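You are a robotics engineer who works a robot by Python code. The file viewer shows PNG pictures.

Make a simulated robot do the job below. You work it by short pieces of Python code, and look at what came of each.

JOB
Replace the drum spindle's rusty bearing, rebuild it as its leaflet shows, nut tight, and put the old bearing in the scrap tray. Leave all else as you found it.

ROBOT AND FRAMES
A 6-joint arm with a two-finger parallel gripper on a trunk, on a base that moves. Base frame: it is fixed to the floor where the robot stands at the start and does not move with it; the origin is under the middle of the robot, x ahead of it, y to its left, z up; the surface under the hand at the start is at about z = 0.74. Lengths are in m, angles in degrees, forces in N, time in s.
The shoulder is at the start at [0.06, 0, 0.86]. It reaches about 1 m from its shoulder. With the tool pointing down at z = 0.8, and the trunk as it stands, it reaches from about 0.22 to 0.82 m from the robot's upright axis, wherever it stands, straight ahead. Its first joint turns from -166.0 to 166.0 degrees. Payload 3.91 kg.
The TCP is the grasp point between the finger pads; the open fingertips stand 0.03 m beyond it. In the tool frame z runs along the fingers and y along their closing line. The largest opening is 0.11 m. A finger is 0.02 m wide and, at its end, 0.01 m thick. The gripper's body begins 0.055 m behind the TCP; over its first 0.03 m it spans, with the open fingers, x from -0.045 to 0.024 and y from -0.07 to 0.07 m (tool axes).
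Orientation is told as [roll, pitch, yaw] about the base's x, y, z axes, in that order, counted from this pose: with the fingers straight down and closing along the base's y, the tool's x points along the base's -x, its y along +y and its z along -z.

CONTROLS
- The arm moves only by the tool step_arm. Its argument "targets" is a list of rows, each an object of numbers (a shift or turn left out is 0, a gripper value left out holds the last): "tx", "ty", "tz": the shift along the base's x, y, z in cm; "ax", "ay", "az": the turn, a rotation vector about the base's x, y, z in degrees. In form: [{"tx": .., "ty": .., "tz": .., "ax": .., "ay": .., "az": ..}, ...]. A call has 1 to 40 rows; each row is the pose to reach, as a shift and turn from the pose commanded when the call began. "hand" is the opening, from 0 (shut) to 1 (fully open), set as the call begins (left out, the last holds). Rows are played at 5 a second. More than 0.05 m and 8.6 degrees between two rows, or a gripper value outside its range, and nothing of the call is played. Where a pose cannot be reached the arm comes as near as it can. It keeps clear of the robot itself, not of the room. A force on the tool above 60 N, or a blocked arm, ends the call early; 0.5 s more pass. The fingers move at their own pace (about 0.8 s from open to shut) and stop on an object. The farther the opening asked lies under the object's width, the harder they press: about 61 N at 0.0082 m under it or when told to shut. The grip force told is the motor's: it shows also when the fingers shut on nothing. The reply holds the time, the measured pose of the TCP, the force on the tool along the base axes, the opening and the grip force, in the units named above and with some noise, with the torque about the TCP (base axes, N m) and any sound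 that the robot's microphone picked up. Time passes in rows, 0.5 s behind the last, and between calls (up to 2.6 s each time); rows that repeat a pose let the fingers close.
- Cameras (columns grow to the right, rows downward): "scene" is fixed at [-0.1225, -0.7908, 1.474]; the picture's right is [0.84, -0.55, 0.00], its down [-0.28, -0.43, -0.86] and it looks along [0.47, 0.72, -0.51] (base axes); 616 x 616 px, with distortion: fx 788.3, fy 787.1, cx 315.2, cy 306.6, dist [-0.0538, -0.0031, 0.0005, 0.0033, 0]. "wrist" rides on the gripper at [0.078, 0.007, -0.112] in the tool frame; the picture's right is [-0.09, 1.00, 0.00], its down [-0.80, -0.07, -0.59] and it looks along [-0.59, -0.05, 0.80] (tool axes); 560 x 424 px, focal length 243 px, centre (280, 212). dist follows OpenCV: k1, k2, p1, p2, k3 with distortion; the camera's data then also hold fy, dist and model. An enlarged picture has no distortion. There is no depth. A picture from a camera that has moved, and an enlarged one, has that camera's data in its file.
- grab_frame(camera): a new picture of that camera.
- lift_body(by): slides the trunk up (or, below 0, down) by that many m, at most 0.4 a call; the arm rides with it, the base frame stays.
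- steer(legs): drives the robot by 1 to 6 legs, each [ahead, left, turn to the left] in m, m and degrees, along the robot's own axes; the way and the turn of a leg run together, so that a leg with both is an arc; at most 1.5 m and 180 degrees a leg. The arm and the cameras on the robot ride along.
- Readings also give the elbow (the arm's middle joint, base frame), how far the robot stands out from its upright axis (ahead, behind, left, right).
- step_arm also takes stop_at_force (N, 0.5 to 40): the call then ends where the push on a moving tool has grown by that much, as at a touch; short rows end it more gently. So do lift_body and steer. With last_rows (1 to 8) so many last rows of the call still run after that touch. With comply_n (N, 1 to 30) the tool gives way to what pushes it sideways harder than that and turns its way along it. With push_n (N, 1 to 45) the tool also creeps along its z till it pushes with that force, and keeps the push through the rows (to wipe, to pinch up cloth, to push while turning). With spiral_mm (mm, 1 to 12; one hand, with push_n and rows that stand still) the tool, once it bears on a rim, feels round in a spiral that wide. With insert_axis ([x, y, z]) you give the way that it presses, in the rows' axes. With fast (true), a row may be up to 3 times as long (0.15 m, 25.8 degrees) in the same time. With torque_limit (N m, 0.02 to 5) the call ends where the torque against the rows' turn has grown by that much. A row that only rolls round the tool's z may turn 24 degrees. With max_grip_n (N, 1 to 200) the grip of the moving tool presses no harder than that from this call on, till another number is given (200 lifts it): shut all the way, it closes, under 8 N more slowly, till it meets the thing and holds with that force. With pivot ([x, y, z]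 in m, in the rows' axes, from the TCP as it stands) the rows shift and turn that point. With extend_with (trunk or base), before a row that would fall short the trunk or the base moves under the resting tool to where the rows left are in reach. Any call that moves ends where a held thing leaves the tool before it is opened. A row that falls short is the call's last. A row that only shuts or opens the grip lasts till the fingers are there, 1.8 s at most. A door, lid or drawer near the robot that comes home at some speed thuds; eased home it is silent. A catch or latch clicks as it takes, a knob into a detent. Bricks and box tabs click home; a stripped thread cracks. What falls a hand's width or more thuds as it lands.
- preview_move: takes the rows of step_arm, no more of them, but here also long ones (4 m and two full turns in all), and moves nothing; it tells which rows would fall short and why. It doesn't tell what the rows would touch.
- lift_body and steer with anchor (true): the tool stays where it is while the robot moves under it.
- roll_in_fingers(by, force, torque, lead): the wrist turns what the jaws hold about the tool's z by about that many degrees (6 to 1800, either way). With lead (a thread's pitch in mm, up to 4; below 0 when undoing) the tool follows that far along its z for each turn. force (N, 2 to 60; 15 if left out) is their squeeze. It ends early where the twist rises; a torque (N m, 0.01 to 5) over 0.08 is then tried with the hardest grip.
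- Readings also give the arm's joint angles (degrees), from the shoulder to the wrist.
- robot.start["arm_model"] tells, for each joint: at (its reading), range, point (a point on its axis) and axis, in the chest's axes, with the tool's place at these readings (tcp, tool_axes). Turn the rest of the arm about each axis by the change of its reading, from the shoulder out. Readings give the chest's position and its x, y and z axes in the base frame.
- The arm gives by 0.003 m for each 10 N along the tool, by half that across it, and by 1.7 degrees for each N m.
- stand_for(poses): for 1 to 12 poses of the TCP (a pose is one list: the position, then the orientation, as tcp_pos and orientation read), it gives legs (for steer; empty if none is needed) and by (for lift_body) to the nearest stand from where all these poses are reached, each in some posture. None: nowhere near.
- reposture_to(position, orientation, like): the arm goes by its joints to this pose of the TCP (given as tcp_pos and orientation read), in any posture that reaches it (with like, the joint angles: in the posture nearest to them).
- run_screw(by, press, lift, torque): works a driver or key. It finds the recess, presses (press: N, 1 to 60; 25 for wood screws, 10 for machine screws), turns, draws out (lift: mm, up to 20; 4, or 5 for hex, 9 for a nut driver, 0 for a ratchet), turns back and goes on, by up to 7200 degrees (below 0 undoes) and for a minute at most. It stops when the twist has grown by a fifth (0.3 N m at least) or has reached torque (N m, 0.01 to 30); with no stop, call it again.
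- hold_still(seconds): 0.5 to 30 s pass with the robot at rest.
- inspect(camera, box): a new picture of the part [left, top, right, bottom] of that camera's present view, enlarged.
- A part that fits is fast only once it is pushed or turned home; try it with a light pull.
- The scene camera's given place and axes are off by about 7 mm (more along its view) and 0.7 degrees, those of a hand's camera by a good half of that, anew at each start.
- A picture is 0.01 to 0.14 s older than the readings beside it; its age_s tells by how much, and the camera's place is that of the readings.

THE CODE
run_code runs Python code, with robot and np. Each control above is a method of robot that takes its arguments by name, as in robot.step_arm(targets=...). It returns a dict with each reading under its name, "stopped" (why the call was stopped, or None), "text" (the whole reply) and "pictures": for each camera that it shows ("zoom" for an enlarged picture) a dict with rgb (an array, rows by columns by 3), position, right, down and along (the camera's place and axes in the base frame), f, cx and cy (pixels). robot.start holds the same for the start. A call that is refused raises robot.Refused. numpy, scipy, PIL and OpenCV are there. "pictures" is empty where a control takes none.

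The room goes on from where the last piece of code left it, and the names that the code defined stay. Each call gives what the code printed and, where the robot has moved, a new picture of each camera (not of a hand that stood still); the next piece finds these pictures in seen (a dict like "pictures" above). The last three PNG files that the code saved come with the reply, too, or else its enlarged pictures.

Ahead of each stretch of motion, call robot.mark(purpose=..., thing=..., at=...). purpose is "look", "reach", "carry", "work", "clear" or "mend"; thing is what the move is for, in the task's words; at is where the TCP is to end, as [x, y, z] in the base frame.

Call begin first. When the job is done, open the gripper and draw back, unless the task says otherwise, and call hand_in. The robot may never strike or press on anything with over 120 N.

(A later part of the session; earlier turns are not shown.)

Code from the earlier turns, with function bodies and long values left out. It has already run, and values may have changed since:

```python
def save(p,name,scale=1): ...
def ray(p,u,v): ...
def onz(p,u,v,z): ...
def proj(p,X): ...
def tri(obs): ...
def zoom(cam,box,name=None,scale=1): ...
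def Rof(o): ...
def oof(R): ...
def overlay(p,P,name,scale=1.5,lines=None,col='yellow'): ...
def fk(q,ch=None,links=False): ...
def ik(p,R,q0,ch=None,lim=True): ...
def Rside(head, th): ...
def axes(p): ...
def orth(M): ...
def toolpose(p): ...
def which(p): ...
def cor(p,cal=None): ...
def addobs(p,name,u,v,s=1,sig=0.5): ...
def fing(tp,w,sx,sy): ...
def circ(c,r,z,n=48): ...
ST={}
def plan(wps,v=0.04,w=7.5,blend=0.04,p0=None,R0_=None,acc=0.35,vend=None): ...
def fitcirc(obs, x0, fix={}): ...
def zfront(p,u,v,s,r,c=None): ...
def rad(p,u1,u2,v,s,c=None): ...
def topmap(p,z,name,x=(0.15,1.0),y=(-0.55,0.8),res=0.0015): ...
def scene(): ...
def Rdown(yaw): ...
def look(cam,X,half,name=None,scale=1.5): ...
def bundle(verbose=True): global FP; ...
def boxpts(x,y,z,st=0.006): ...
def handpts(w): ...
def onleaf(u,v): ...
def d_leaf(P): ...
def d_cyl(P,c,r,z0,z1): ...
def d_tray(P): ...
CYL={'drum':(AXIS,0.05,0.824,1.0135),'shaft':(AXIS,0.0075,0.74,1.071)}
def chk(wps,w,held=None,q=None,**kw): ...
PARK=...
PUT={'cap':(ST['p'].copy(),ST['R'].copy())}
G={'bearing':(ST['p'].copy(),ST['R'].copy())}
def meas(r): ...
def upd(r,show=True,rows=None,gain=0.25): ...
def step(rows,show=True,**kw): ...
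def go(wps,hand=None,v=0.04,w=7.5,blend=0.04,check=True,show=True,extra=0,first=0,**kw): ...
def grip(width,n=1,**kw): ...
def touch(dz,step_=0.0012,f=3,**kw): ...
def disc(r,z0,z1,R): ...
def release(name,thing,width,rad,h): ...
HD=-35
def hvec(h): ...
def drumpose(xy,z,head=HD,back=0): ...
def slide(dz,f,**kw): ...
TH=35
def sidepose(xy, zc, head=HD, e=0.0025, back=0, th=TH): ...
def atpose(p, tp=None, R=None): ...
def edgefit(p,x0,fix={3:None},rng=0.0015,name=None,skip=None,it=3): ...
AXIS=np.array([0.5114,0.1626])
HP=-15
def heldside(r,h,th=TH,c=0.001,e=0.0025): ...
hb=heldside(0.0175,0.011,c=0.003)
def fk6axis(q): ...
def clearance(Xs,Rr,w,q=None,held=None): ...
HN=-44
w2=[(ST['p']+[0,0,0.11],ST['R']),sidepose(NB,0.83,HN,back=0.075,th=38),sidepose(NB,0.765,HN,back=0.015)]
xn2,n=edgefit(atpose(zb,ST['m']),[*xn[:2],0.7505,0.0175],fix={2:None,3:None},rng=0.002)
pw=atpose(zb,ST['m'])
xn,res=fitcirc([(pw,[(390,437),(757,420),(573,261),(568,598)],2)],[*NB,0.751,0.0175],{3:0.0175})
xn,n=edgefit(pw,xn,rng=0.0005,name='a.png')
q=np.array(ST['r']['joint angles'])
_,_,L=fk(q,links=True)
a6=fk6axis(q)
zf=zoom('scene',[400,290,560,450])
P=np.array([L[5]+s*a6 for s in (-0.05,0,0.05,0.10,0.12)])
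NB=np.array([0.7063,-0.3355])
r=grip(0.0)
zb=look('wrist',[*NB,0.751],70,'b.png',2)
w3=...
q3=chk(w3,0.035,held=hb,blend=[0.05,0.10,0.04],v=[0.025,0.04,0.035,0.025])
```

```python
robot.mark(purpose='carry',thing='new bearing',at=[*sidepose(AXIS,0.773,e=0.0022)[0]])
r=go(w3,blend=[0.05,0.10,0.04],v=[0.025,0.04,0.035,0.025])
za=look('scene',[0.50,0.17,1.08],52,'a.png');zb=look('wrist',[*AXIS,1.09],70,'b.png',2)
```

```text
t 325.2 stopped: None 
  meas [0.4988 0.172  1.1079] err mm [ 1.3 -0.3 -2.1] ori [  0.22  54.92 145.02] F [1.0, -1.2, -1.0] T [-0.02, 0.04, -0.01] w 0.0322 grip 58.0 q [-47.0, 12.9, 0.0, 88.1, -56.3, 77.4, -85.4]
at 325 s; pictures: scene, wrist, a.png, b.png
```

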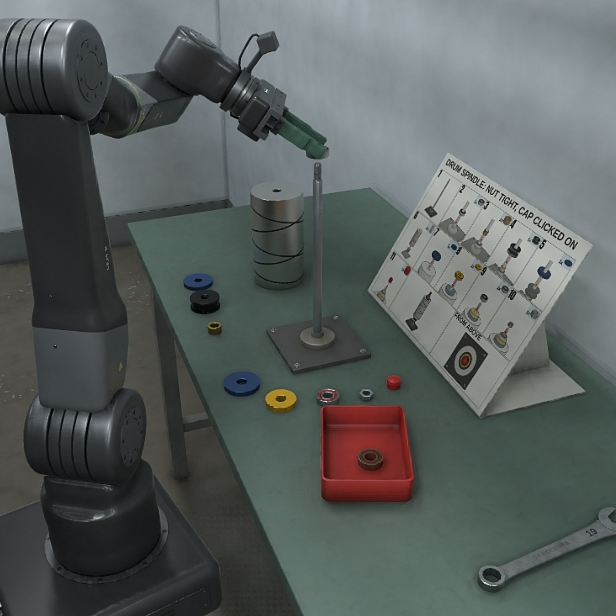

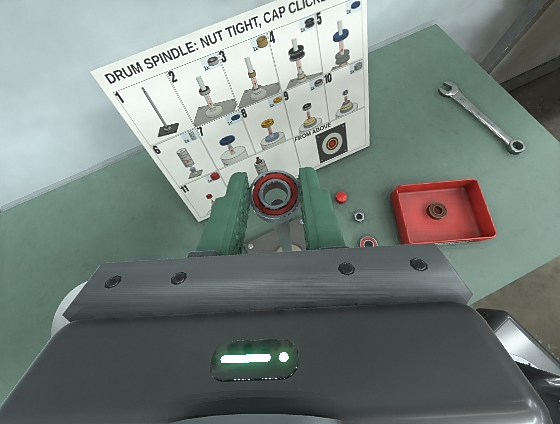

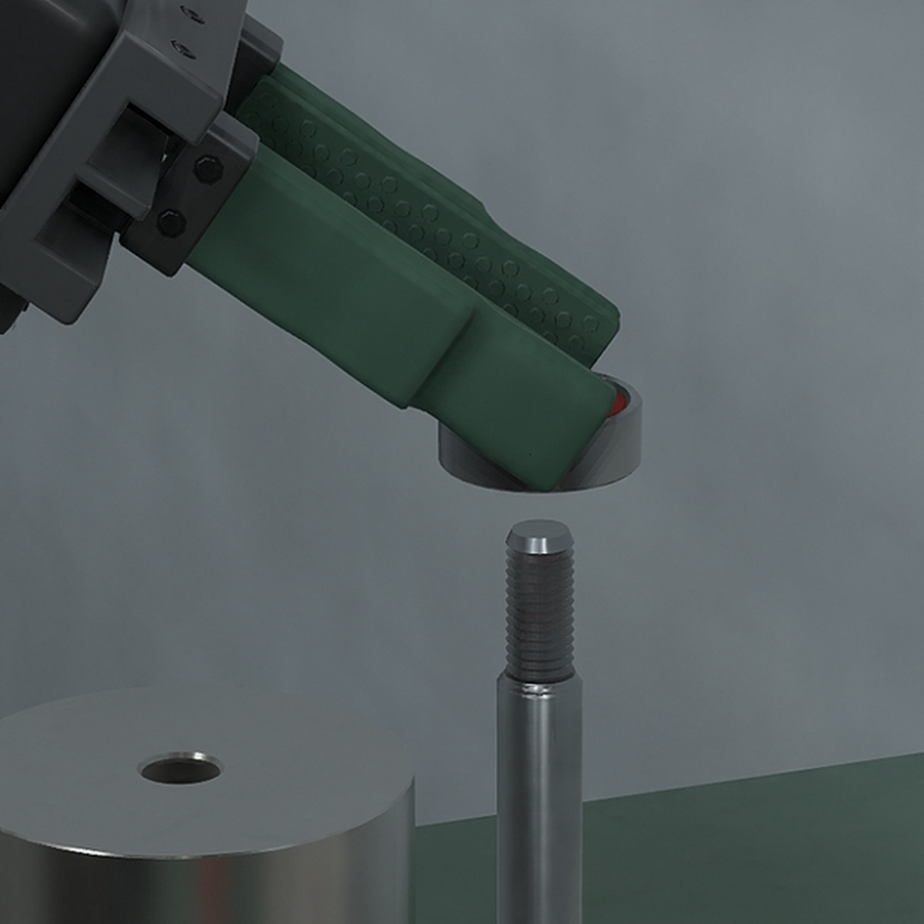

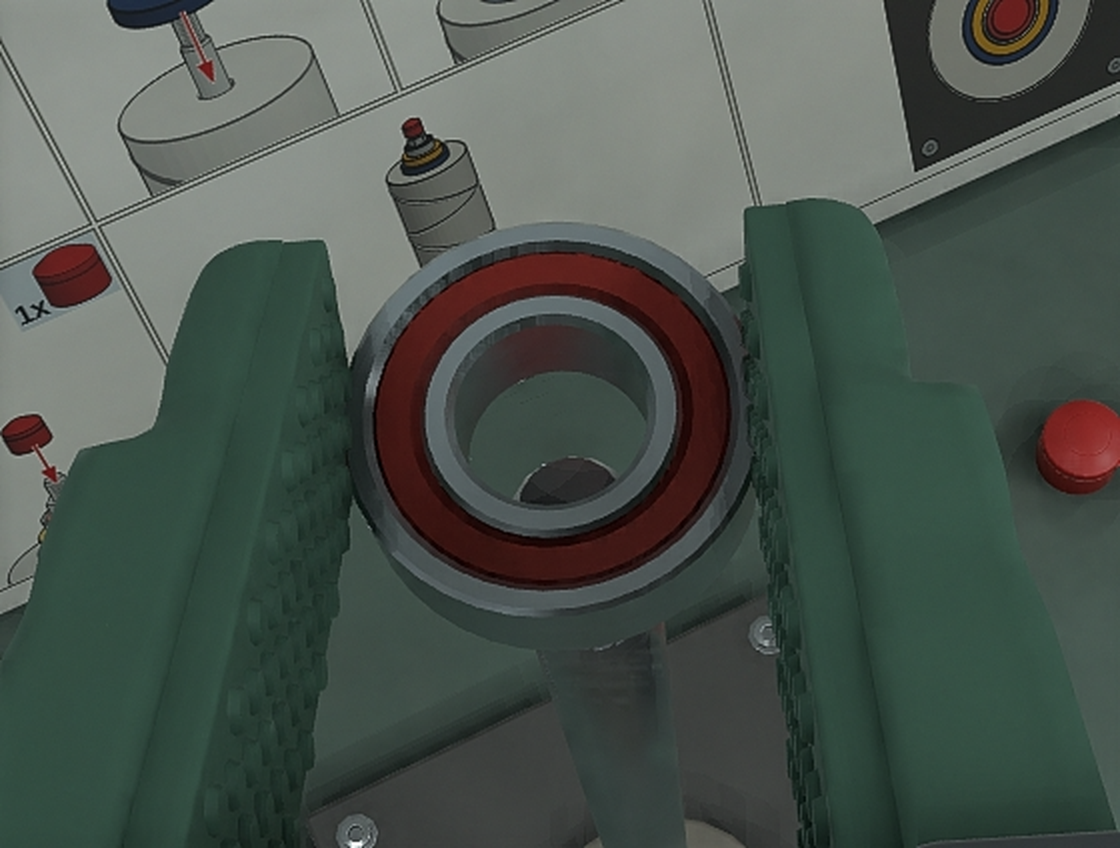

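```python
def slide_on(L,f=6,over=0.006,slow=0.007,**kw):
    # L: expected way down to the seat
    z=[0.2,0.5,0.9,1.3];end=(L-slow)*100;n=max(1,int(np.ceil((end-1.3)/1.5)));z+=list(np.linspace(1.3,end,n+1)[1:])
    m=int(np.ceil((slow+over)/0.0014));z+=list(np.linspace(end,(L+over)*100,m+1)[1:])
    return step([dict(tz=-float(a)) for a in z],stop_at_force=f,**kw)
r=slide_on(ST['m'][2]-0.7975)
za=look('scene',[0.50,0.17,0.79],52,'a.png');zb=look('wrist',[*AXIS,0.78],70,'b.png',2)
```

```text
t 340.0 stopped: stopped in row 33: the force on the tool changed by as much as was asked; the commanded pose now lies on the row's line, as far along as the tool got 
  meas [0.4976 0.1715 0.798 ] err mm [-0.2 -0.8  0. ] ori [  0.36  54.91 145.21] F [-0.3, 0.2, -0.3] T [0.01, 0.04, -0.02] w 0.0326 grip 60.1 q [-43.1, 38.0, 0.0, 114.8, -82.0, 54.2, -33.5]
at 340 s; pictures: scene, wrist, a.png, b.png
```

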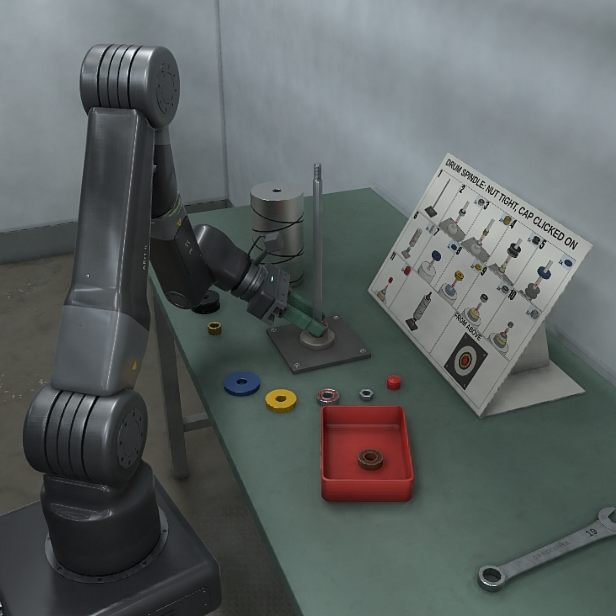

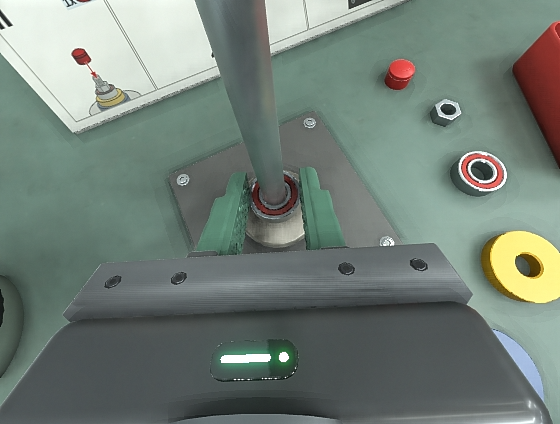

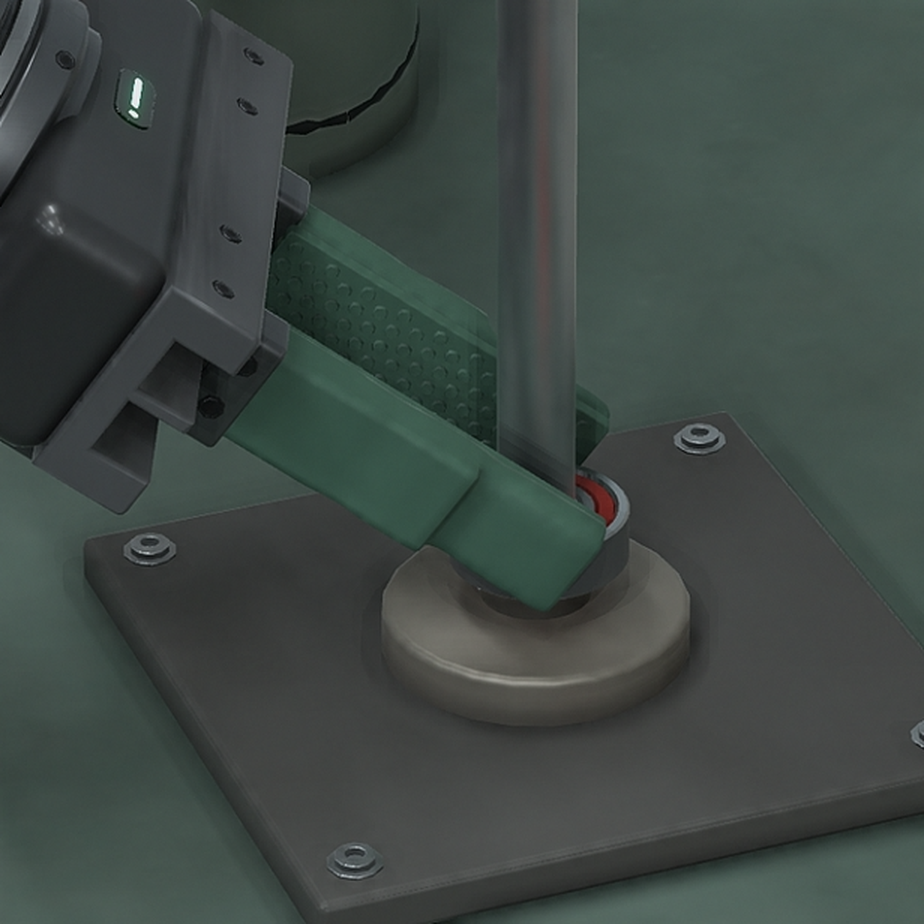

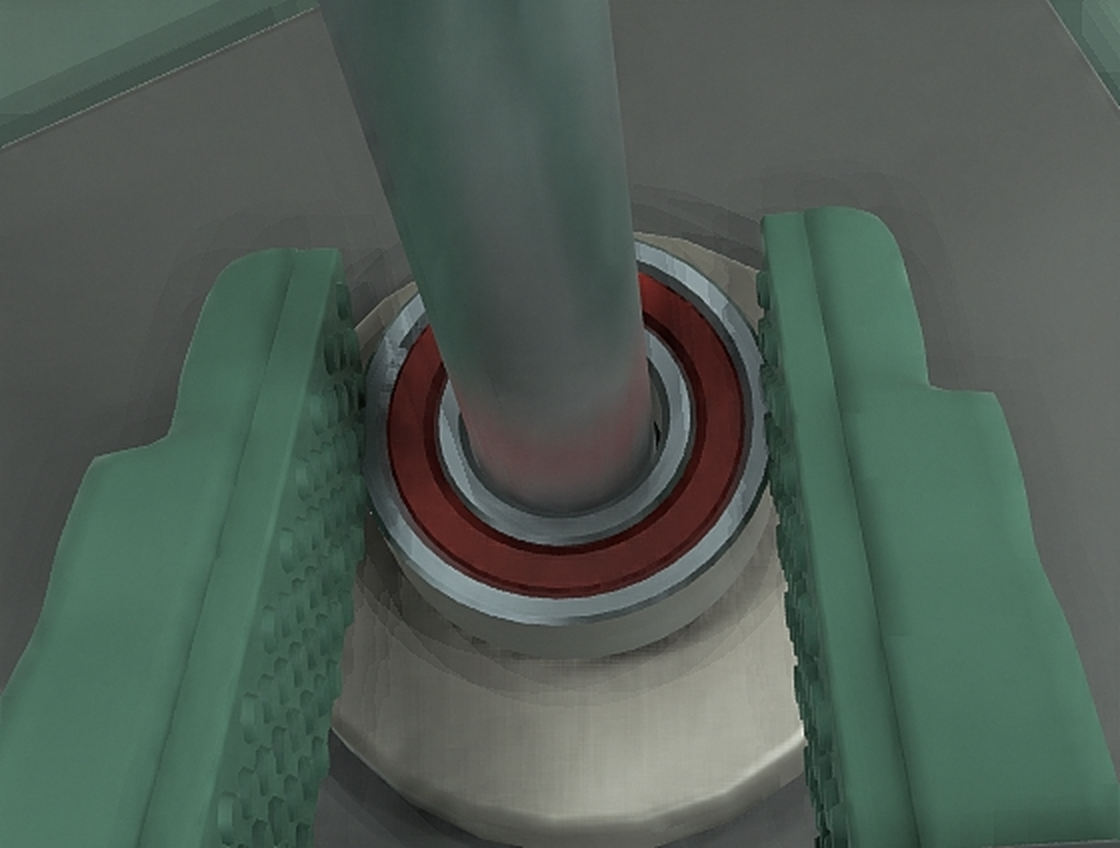

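```python
robot.mark(purpose='clear',thing='new bearing',at=[*ST['p']])
r=grip(0.05)
CYL['stack']=(AXIS,0.0175,0.74,0.781)
ps,Rsl=PUT['sleeve'][0],Rside(HP,TH)
wps=[(ST['p']-0.06*hvec(HD)+[0,0,0.03],ST['R']),(ps+[0,0,0.055]-0.005*hvec(HP),Rsl),(ps,Rsl)]
chk(wps,0.05,blend=[0.025,0.03],v=[0.02,0.035,0.018])
robot.mark(purpose='reach',thing='brass sleeve',at=[*ps])
r=go(wps,blend=[0.025,0.03],v=[0.02,0.035,0.018])
zb=look('wrist',[*PARK['sleeve'],0.755],60,'b.png',2);zlow=look('scene',[*AXIS,0.785],52,'c.png')
def inhand(p,xy,ztop,rad_,skip=None,rng=0.0012):
    x,n=edgefit(atpose(p,ST['m']),[*xy,ztop,rad_],rng=rng,skip=skip,name='a.png')
    c=ST['m']+ST['mR']@np.array([-0.0095,0,0.03]);h=ST['mR'][:,2].copy();h[2]=0;h/=np.linalg.norm(h)
    print('fit',x,n,'| behind corner',round((c-x[:3])@h*1000,1),'side',round((x[:3]-c)@ST['mR'][:,1]*1000,1),'top over corner',round((x[2]-c[2])*1000,1));return x
x=inhand(zb,(ps+Rsl@np.array([-0.0095,0,0.03])-0.002*hvec(HP))[:2],0.754,0.012)
```

```text
t 340.7 stopped: None 
  meas [0.4988 0.1717 0.7966] err mm [ 1.  -0.3 -1.4] ori [  0.31  54.95 145.09] F [-0.8, -0.7, 0.7] T [0.0, -0.04, 0.0] w 0.0506 grip 0.1 q [-43.2, 38.2, 0.0, 114.7, -81.9, 54.2, -33.6]
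   {'mean force': [-0.05, -0.09, -0.13]}
12 rows
clear mm: {'finger-table': 4, 'finger-stack': 8, 'finger-sleeve': 12, 'finger-shaft': 17, 'finger-boss': 18, 'body-table': 27, 'finger-pulley': 27} 
 q min [-70.  32.   0. 115. -82.  55. -37.   0.] max [-44.6  40.2   0.  119.6 -71.3  59.7 -24.6   0. ]
t 343.6 stopped: None 
  meas [0.3664 0.3039 0.7696] err mm [-1.4 -0.2  0.1] ori [  0.25  54.77 165.19] F [0.3, -0.5, -0.6] T [-0.04, -0.03, 0.02] w 0.0506 grip 0.1 q [-68.6, 40.2, 0.0, 119.8, -82.1, 55.2, -24.5]
fit [0.386  0.3005 0.7475 0.012 ] 120 | behind corner -0.8 side -1.9 top over corner 3.0
at 344 s; pictures: scene, wrist, b.png, c.png, a.png
```

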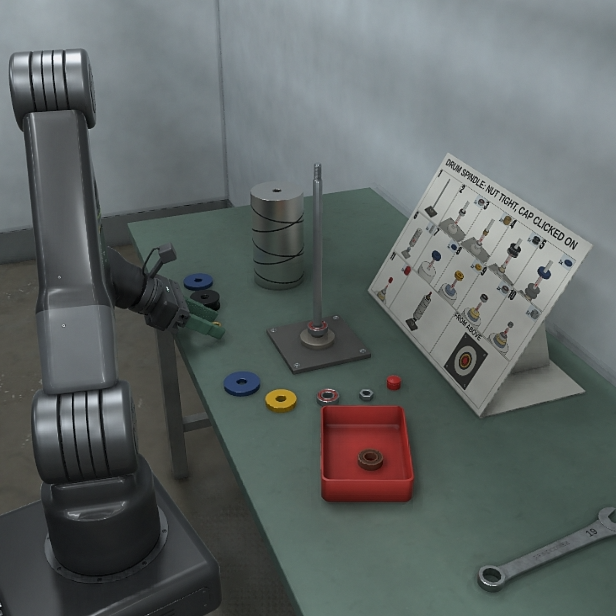

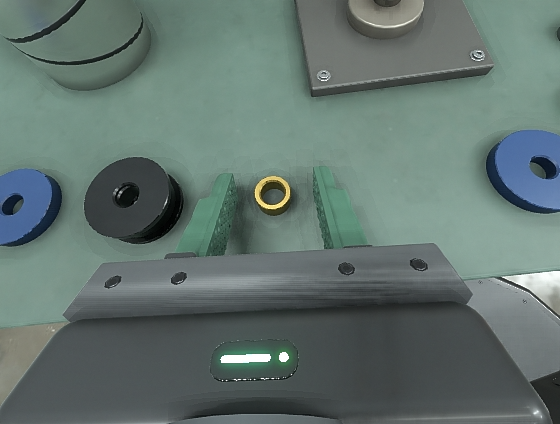

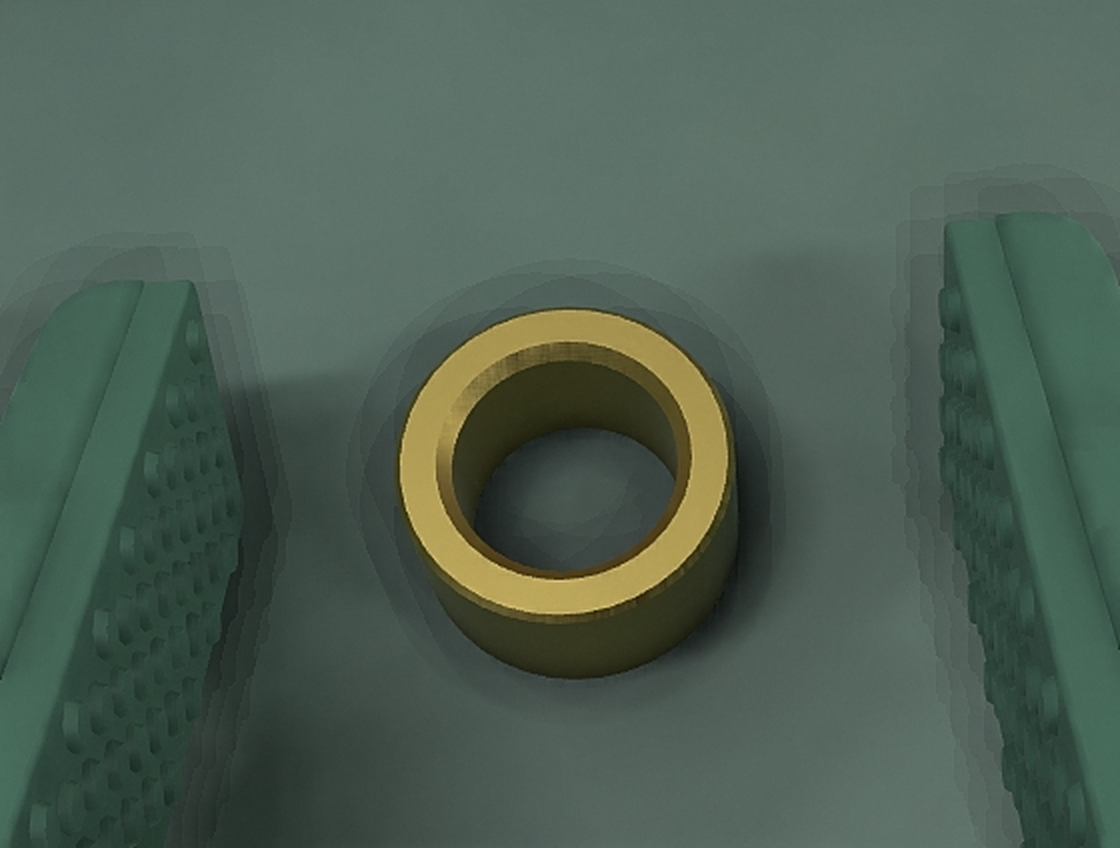

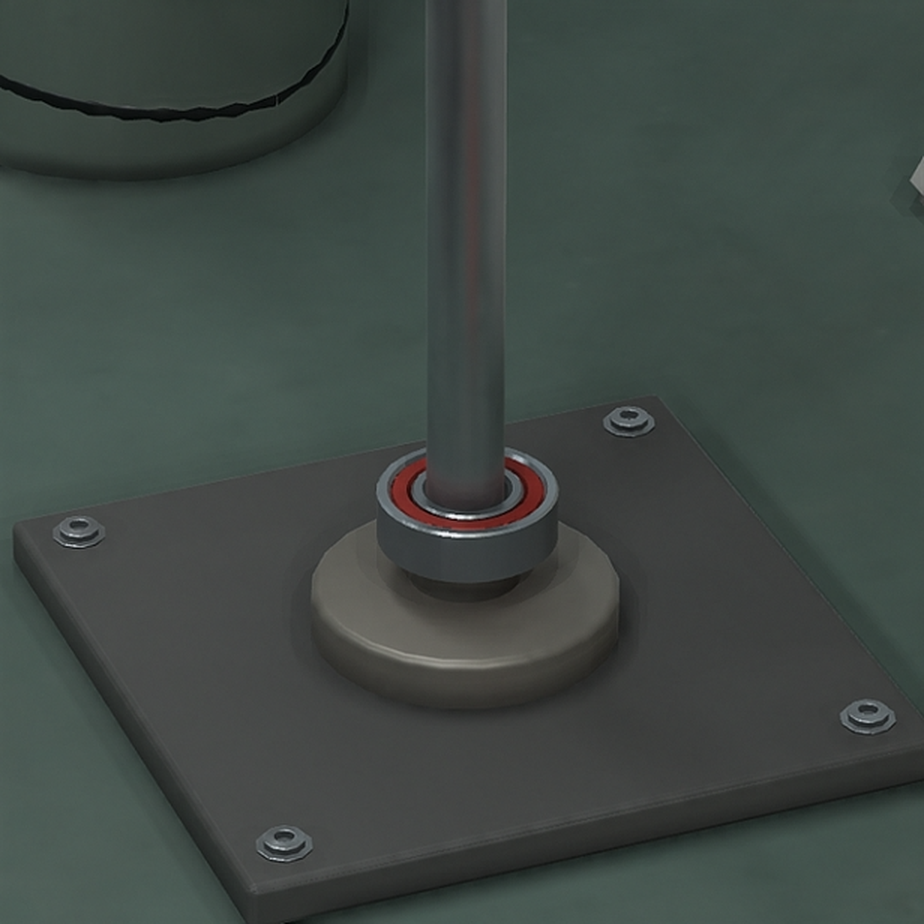

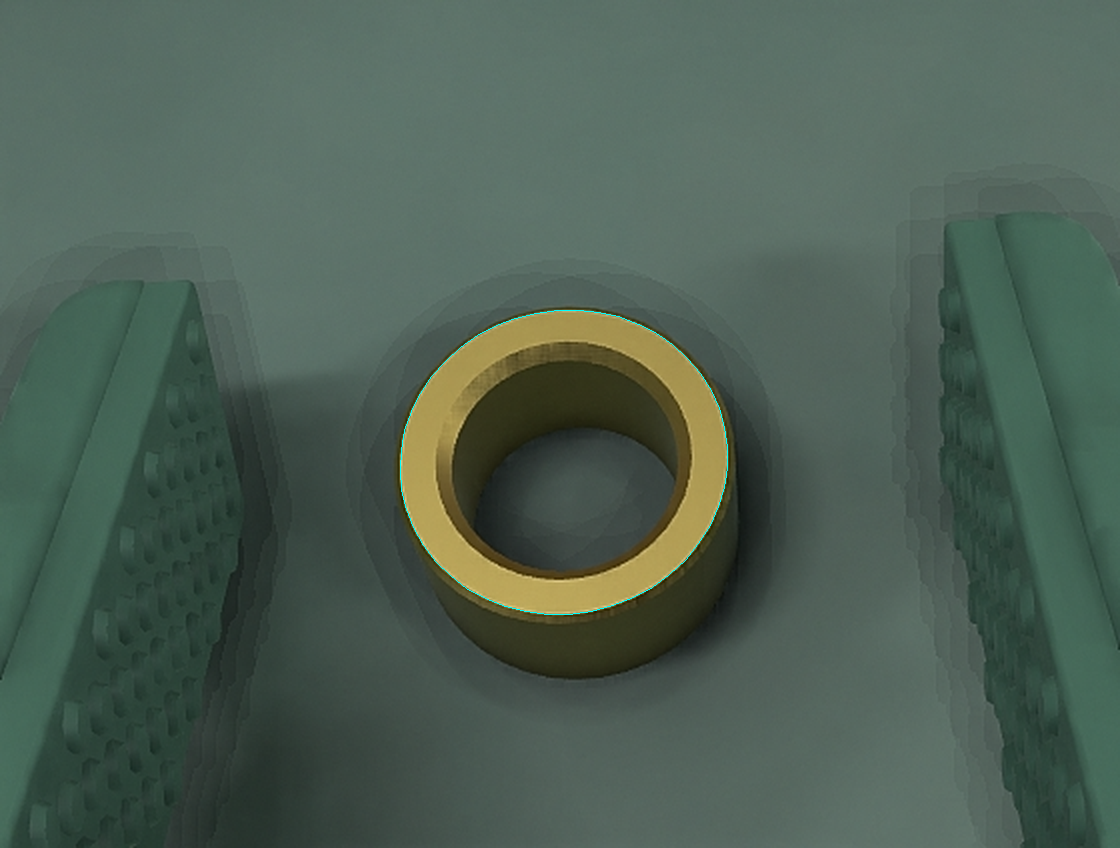

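```python
def inhand(p,xy,ztop,rad_,skip=None,rng=0.0012,name=None):
    x,n=edgefit(atpose(p,ST['m']),[*xy,ztop,rad_],fix={2:None},rng=rng,skip=skip,name=name)
    c=ST['m']+ST['mR']@np.array([-0.0095,0,0.03]);h=ST['mR'][:,2].copy();h[2]=0;h/=np.linalg.norm(h)
    e=(c-x[:3])@h
    print('fit',x,n,'| behind corner',round(e*1000,1),'side',round((x[:3]-c)@ST['mR'][:,1]*1000,1),'top over corner',round((x[2]-c[2])*1000,1));return x,e
r=grip(0.0)
assert 0.020<r['gripper_width']<0.025
zb=look('wrist',[*PARK['sleeve'],0.755],60)
x,e=inhand(zb,x[:2]-[0.002,0],0.7545,0.0115,rng=0.002)
del CYL['sleeve']
wps=[(ST['p']+[0,0,0.365],Rside(-25,TH)),sidepose(AXIS,1.105,e=e),sidepose(AXIS,1.087,e=e)]
chk(wps,0.024,held=heldside(0.012,0.014,c=0.004),blend=[0.12,0.018],v=[0.04,0.035,0.02])
robot.mark(purpose='carry',thing='brass sleeve',at=[*sidepose(AXIS,0.785,e=e)[0]])
r=go(wps,blend=[0.12,0.018],v=[0.04,0.035,0.02])
za=look('scene',[0.50,0.17,1.08],52,'a.png');zb=look('wrist',[*AXIS,1.09],60,'b.png',2)
```

```text
t 344.5 stopped: None 
  meas [0.3666 0.3035 0.7697] err mm [-0.9 -0.5  0.2] ori [ -0.28  54.91 164.83] F [-0.2, 1.2, 1.9] T [0.06, -0.05, -0.01] w 0.0223 grip 60.6 q [-68.6, 40.2, 0.0, 120.0, -82.5, 55.2, -24.0]
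   {'mean force': [0.05, 0.15, 0.49]}
fit [0.3836 0.2991 0.7545 0.0115] 110 | behind corner 1.6 side -0.0 top over corner 9.8
16 rows
clear mm: {'held-shaft': 12, 'held-table': 13, 'finger-shaft': 15, 'finger-table': 17, 'body-table': 40, 'finger-pulley': 43} 
 q min [-73.  11.   0.  85. -80.  56. -87.   0.] max [-47.1  38.4   0.  119.3 -54.8  87.9 -27.2   0. ]
t 348.3 stopped: None 
  meas [0.4973 0.1728 1.1121] err mm [0.3 0.1 0.1] ori [ -0.28  55.02 144.75] F [0.0, -0.8, -0.8] T [0.0, 0.01, 0.02] w 0.0223 grip 61.5 q [-47.1, 12.7, 0.0, 87.9, -56.3, 77.4, -85.5]
at 348 s; pictures: scene, wrist, a.png, b.png
```

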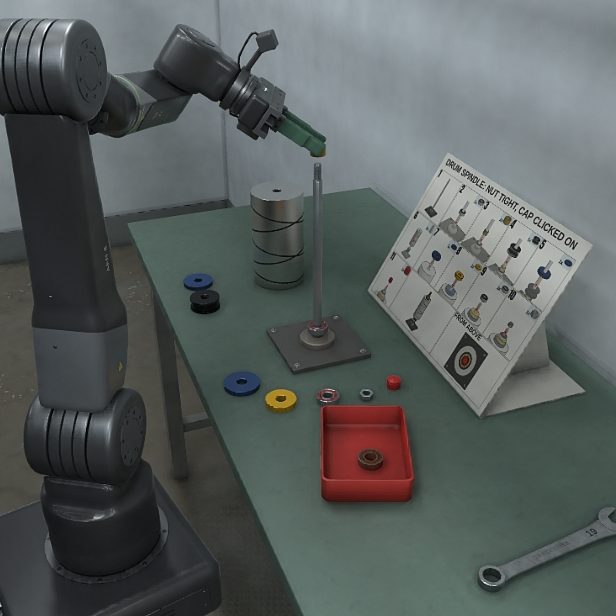

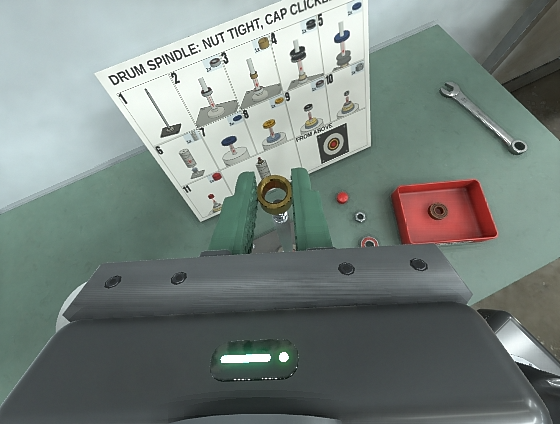

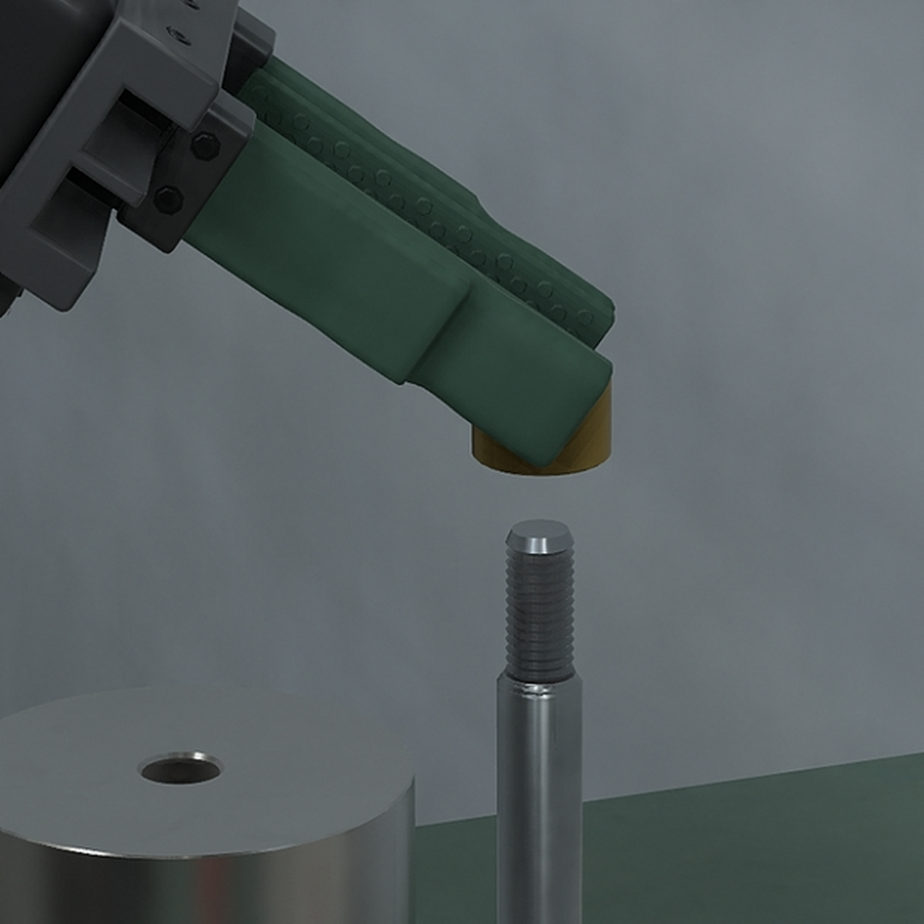

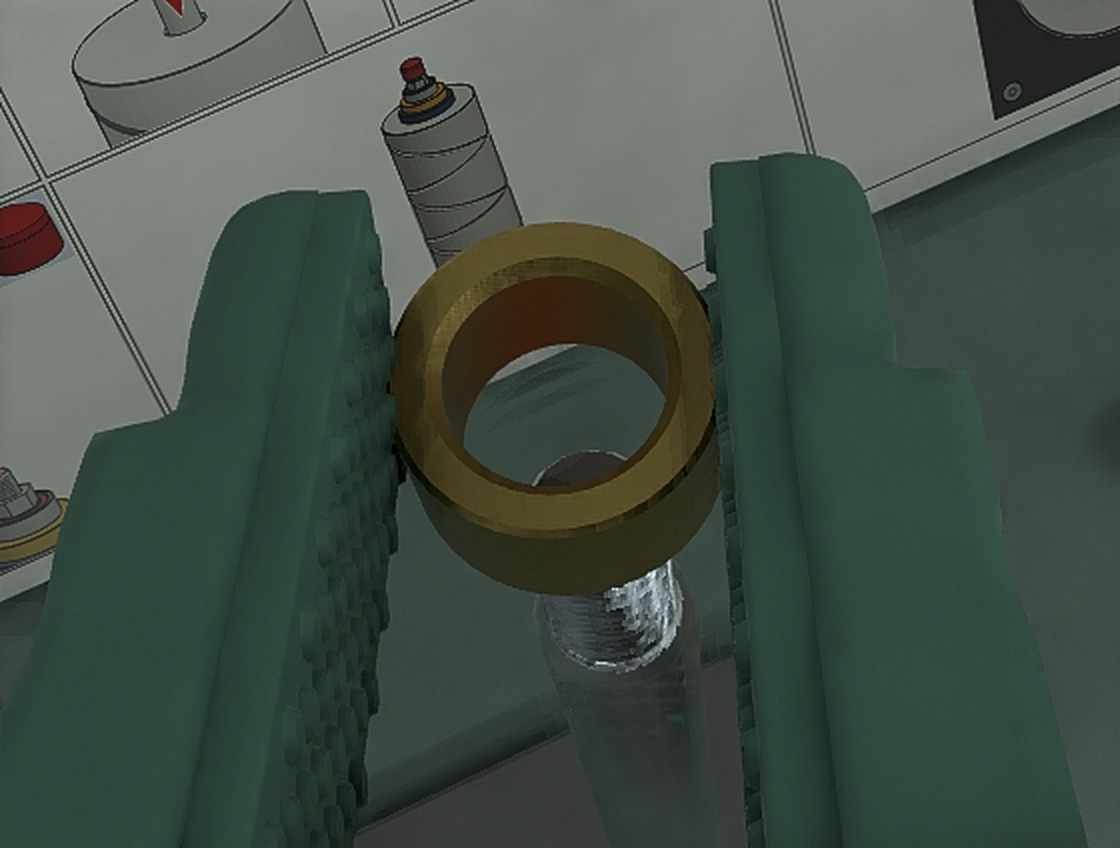

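```python
r=slide_on(ST['m'][2]-0.8095)
za=look('scene',[0.50,0.17,0.79],52,'a.png')
```

```text
t 362.4 stopped: stopped in row 31: the force on the tool changed by as much as was asked; the commanded pose now lies on the row's line, as far along as the tool got 
  meas [0.4967 0.1731 0.8103] err mm [-0.4  0.4  0. ] ori [ -0.36  55.11 144.77] F [0.2, 0.4, 1.8] T [-0.04, -0.04, 0.01] w 0.0223 grip 60.8 q [-43.5, 36.4, 0.0, 114.7, -80.9, 54.5, -35.2]
at 362 s; pictures: scene, wrist, a.png
```

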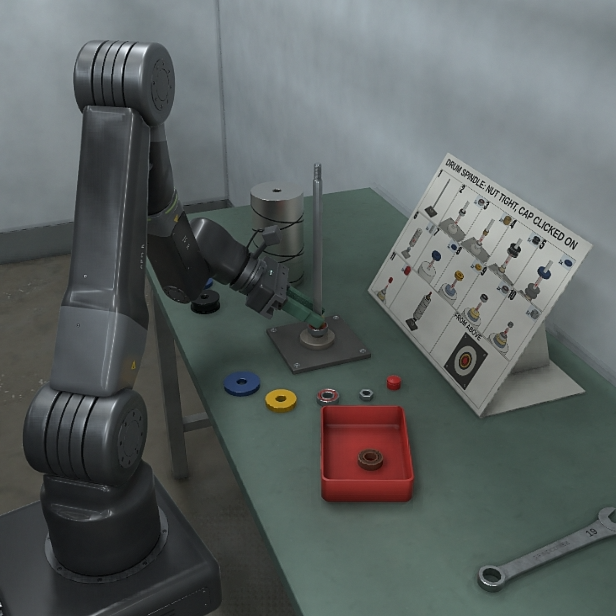

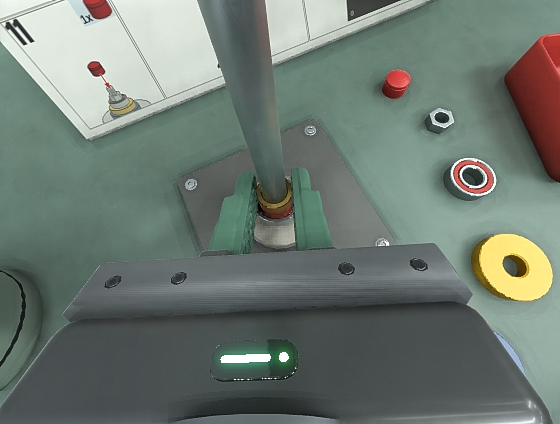

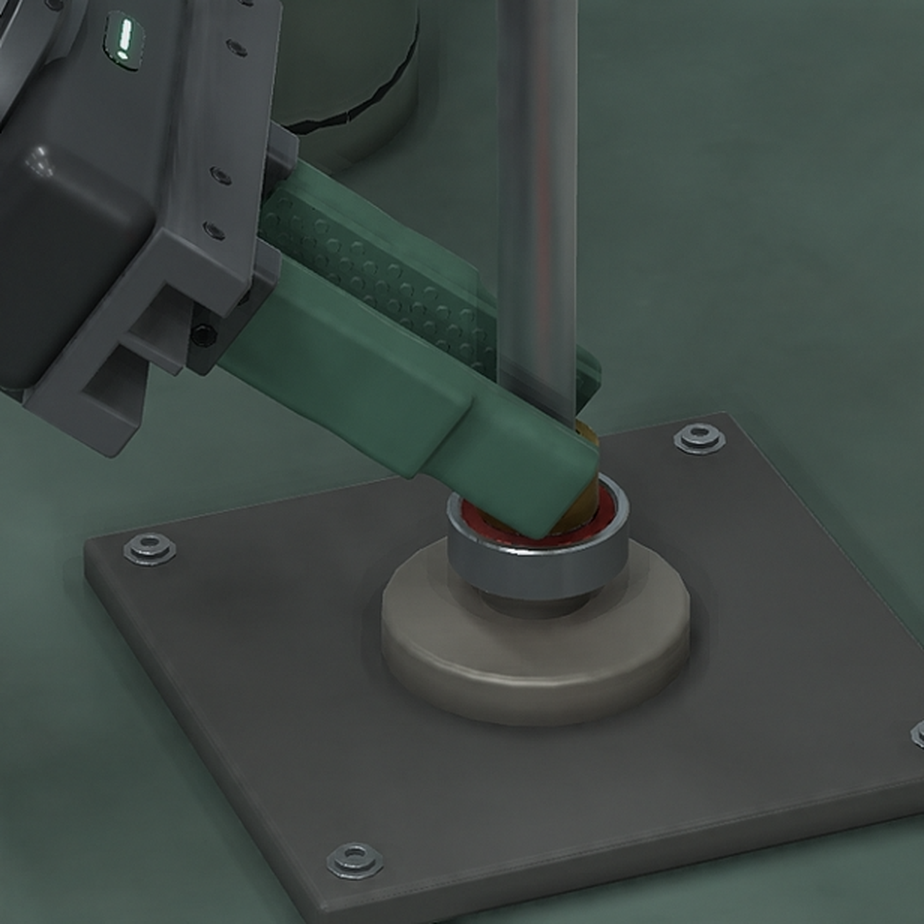

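```python
robot.mark(purpose='clear',thing='brass sleeve',at=[*ST['p']])
r=grip(0.07)
CYL['stack']=(AXIS,0.0175,0.74,0.795)
ps=PUT['pulley'][0]+[0.0003,0,0.0006]
wps=[(ST['p']-0.065*hvec(HD)+[0,0,0.025],ST['R']),(ps+[0,0,0.065]-0.01*hvec(HP),Rsl),(ps,Rsl)]
chk(wps,0.07,blend=[0.025,0.03],v=[0.02,0.035,0.016])
robot.mark(purpose='reach',thing='pulley',at=[*ps])
r=go(wps,blend=[0.025,0.03],v=[0.02,0.035,0.016])
zb=look('wrist',[*PARK['pulley'],0.76],90,'b.png',2);zlow=look('scene',[*AXIS,0.785],52,'c.png')
x,e=inhand(zb,PARK['pulley'],0.762,0.028,rng=0.002,skip=[(100,230)],name='a.png')
```

```text
t 363.2 stopped: None 
  meas [0.4966 0.1726 0.8099] err mm [-0.4 -0.2 -0.4] ori [ -0.21  55.08 144.91] F [0.7, 0.4, -0.8] T [-0.01, 0.0, 0.02] w 0.0702 grip 0.1 q [-43.5, 36.4, 0.0, 114.7, -80.8, 54.5, -35.3]
   {'mean force': [0.28, -0.06, 0.8]}
15 rows
clear mm: {'finger-table': 2, 'finger-pulley': 6, 'finger-stack': 18, 'finger-blue2': 20, 'body-table': 25, 'finger-shaft': 27, 'finger-boss': 30} 
 q min [-72.  33.   0. 103. -79.  55. -44.   0.] max [-45.1  46.7   0.  114.9 -67.6  62.3 -35.9   0. ]
t 366.7 stopped: None 
  meas [0.3925 0.394  0.7685] err mm [ 0.  -0.   1.1] ori [  0.19  55.03 165.05] F [0.3, 0.7, -0.3] T [0.01, -0.03, -0.01] w 0.0702 grip 0.0 q [-70.9, 46.7, 0.0, 103.5, -73.9, 58.3, -35.7]
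fit [0.4107 0.3899 0.762  0.0279] 70 | behind corner 0.5 side -0.8 top over corner 18.5
at 367 s; pictures: scene, wrist, b.png, c.png, a.png
```

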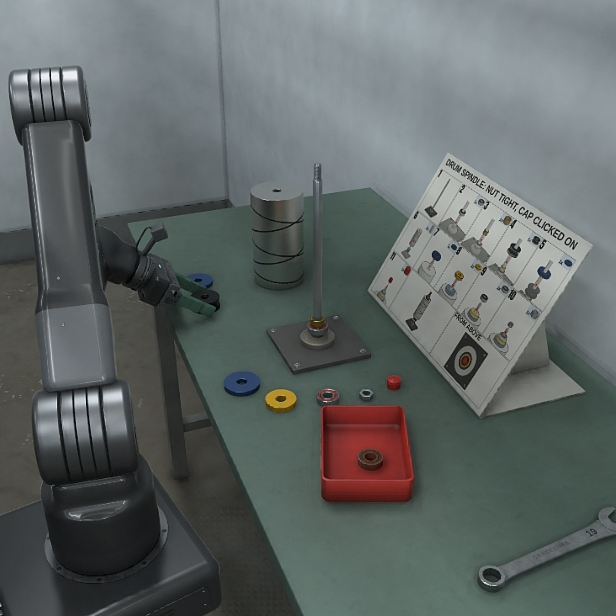

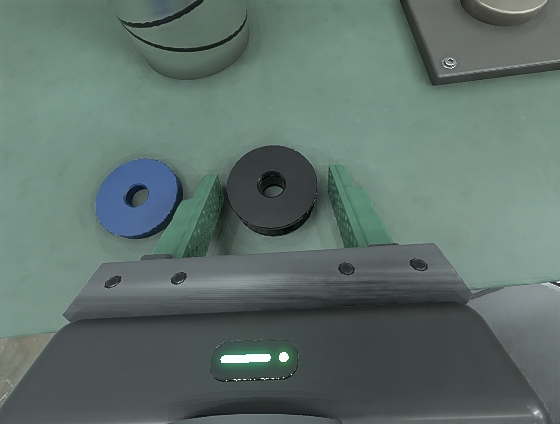

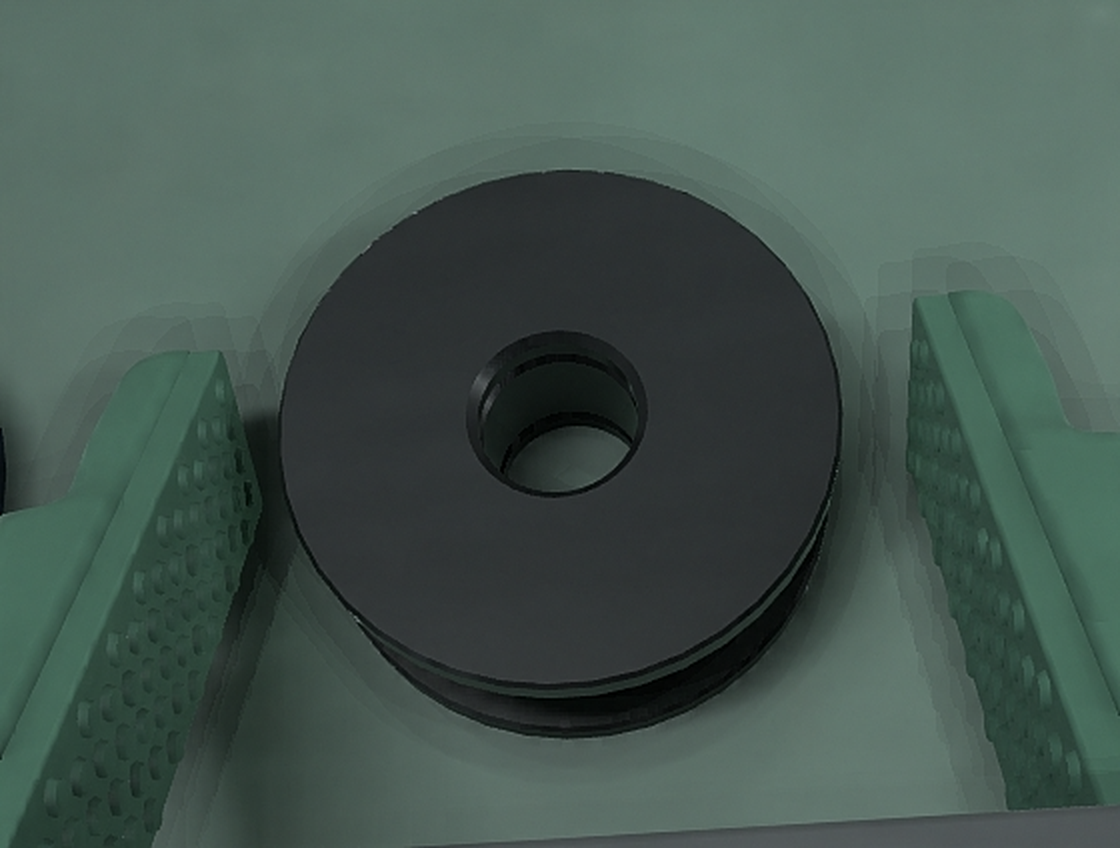

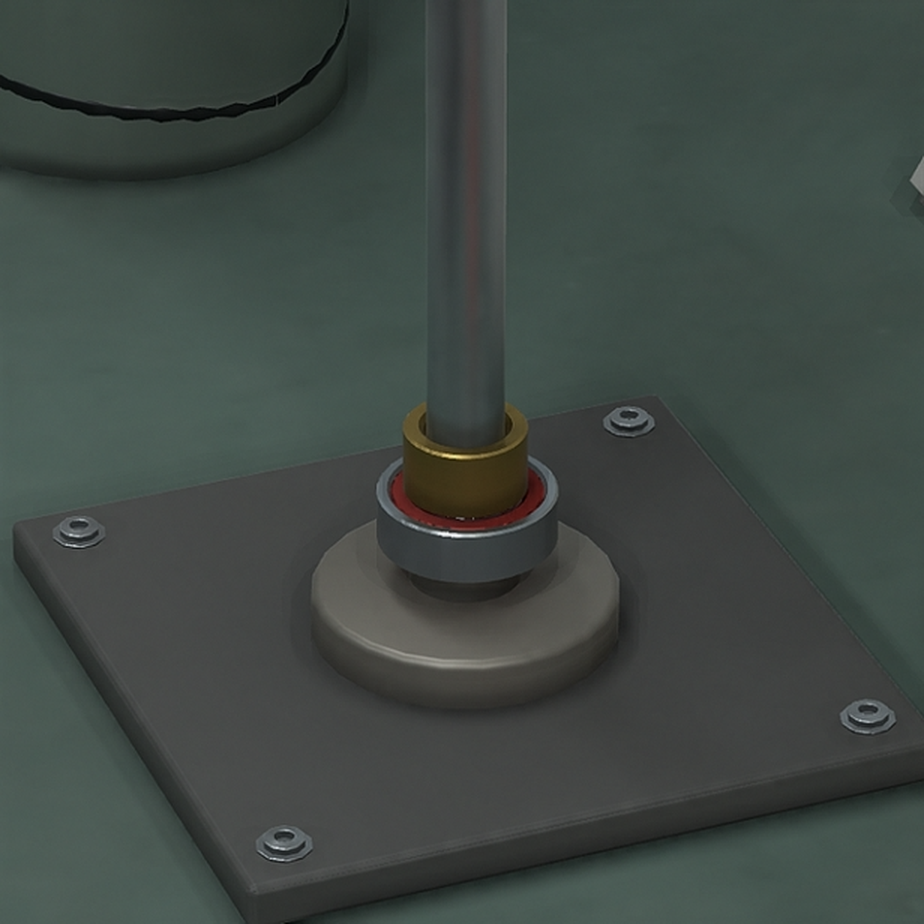

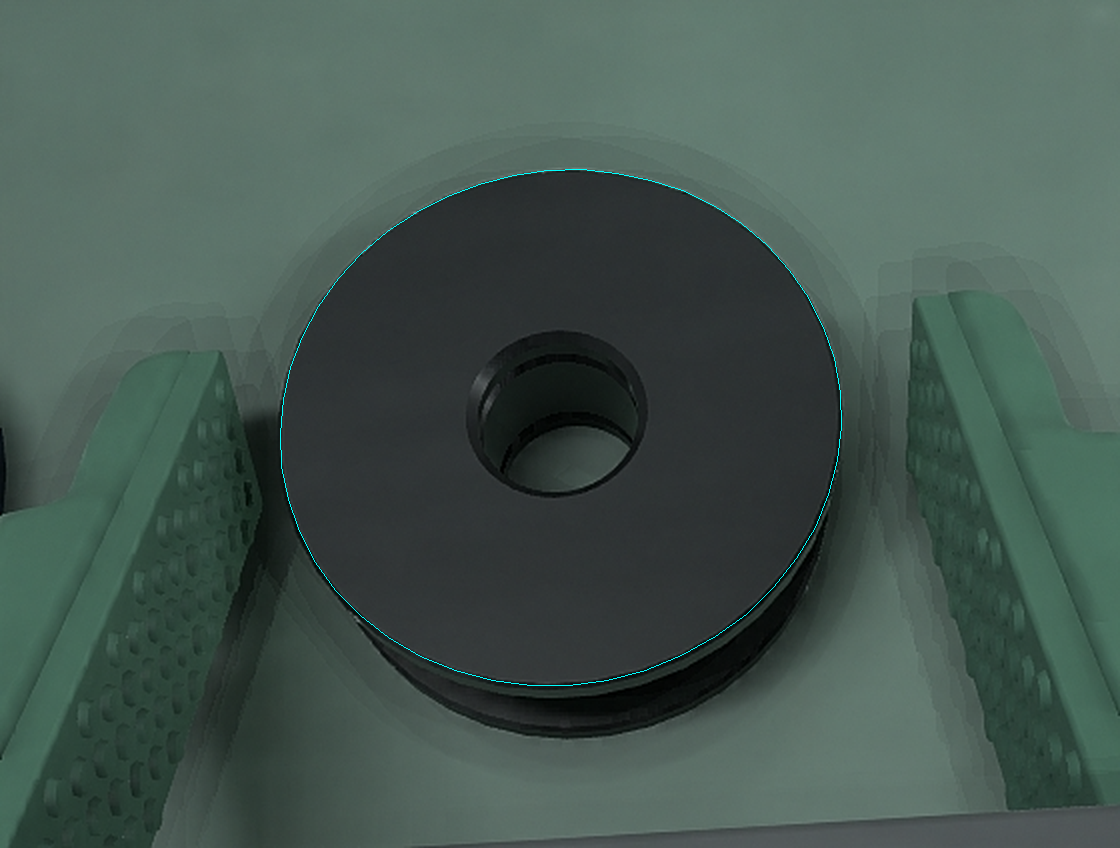

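```python
r=step([dict(tz=-0.09)]*3,hand=0.0)
assert 0.052<r['gripper_width']<0.057
zb=look('wrist',[*PARK['pulley'],0.76],90)
x,e=inhand(zb,x[:2],0.762,0.028,rng=0.0015,skip=[(50,280)])
del CYL['pulley']
wps=[(ST['p']+[0,0,0.365],Rside(-25,TH)),sidepose(AXIS,1.103,e=e),sidepose(AXIS,1.085,e=e)]
chk(wps,0.056,held=heldside(0.028,0.021,c=0.002),blend=[0.14,0.018],v=[0.04,0.035,0.02])
robot.mark(purpose='carry',thing='pulley',at=[*sidepose(AXIS,0.797,e=e)[0]])
r=go(wps,blend=[0.14,0.018],v=[0.04,0.035,0.02])
za=look('scene',[0.50,0.17,1.08],52,'a.png');zb=look('wrist',[*AXIS,1.10],90,'b.png',2)
```

```text
t 368.0 stopped: None 
  meas [0.3924 0.3938 0.7678] err mm [-0.  -0.2  1. ] ori [  0.31  54.87 165.15] F [0.4, 1.7, 2.1] T [0.09, 0.03, 0.0] w 0.0547 grip 61.1 q [-70.9, 46.8, 0.0, 103.3, -73.8, 58.4, -35.8]
   {'mean force': [-0.22, 1.12, 2.39]}
fit [0.4103 0.389  0.762  0.028 ] 43 | behind corner 0.5 side -0.0 top over corner 19.2
18 rows
clear mm: {'held-table': 12, 'finger-table': 14, 'held-shaft': 22, 'finger-shaft': 24, 'finger-blue2': 28, 'body-table': 37, 'held-blue2': 39} 
 q min [-73.  13.   0.  76. -72.  59. -87.   0.] max [-47.2  45.4   0.  102.9 -54.6  89.9 -37.7   0. ]
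t 372.0 stopped: None 
  meas [0.498  0.1735 1.1097] err mm [ 1.8  0.2 -0.2] ori [ -0.02  54.91 145.26] F [0.3, 0.0, -1.5] T [0.03, 0.01, -0.02] w 0.0547 grip 60.2 q [-47.2, 12.7, 0.0, 88.0, -56.2, 77.2, -85.6]
at 372 s; pictures: scene, wrist, a.png, b.png
```

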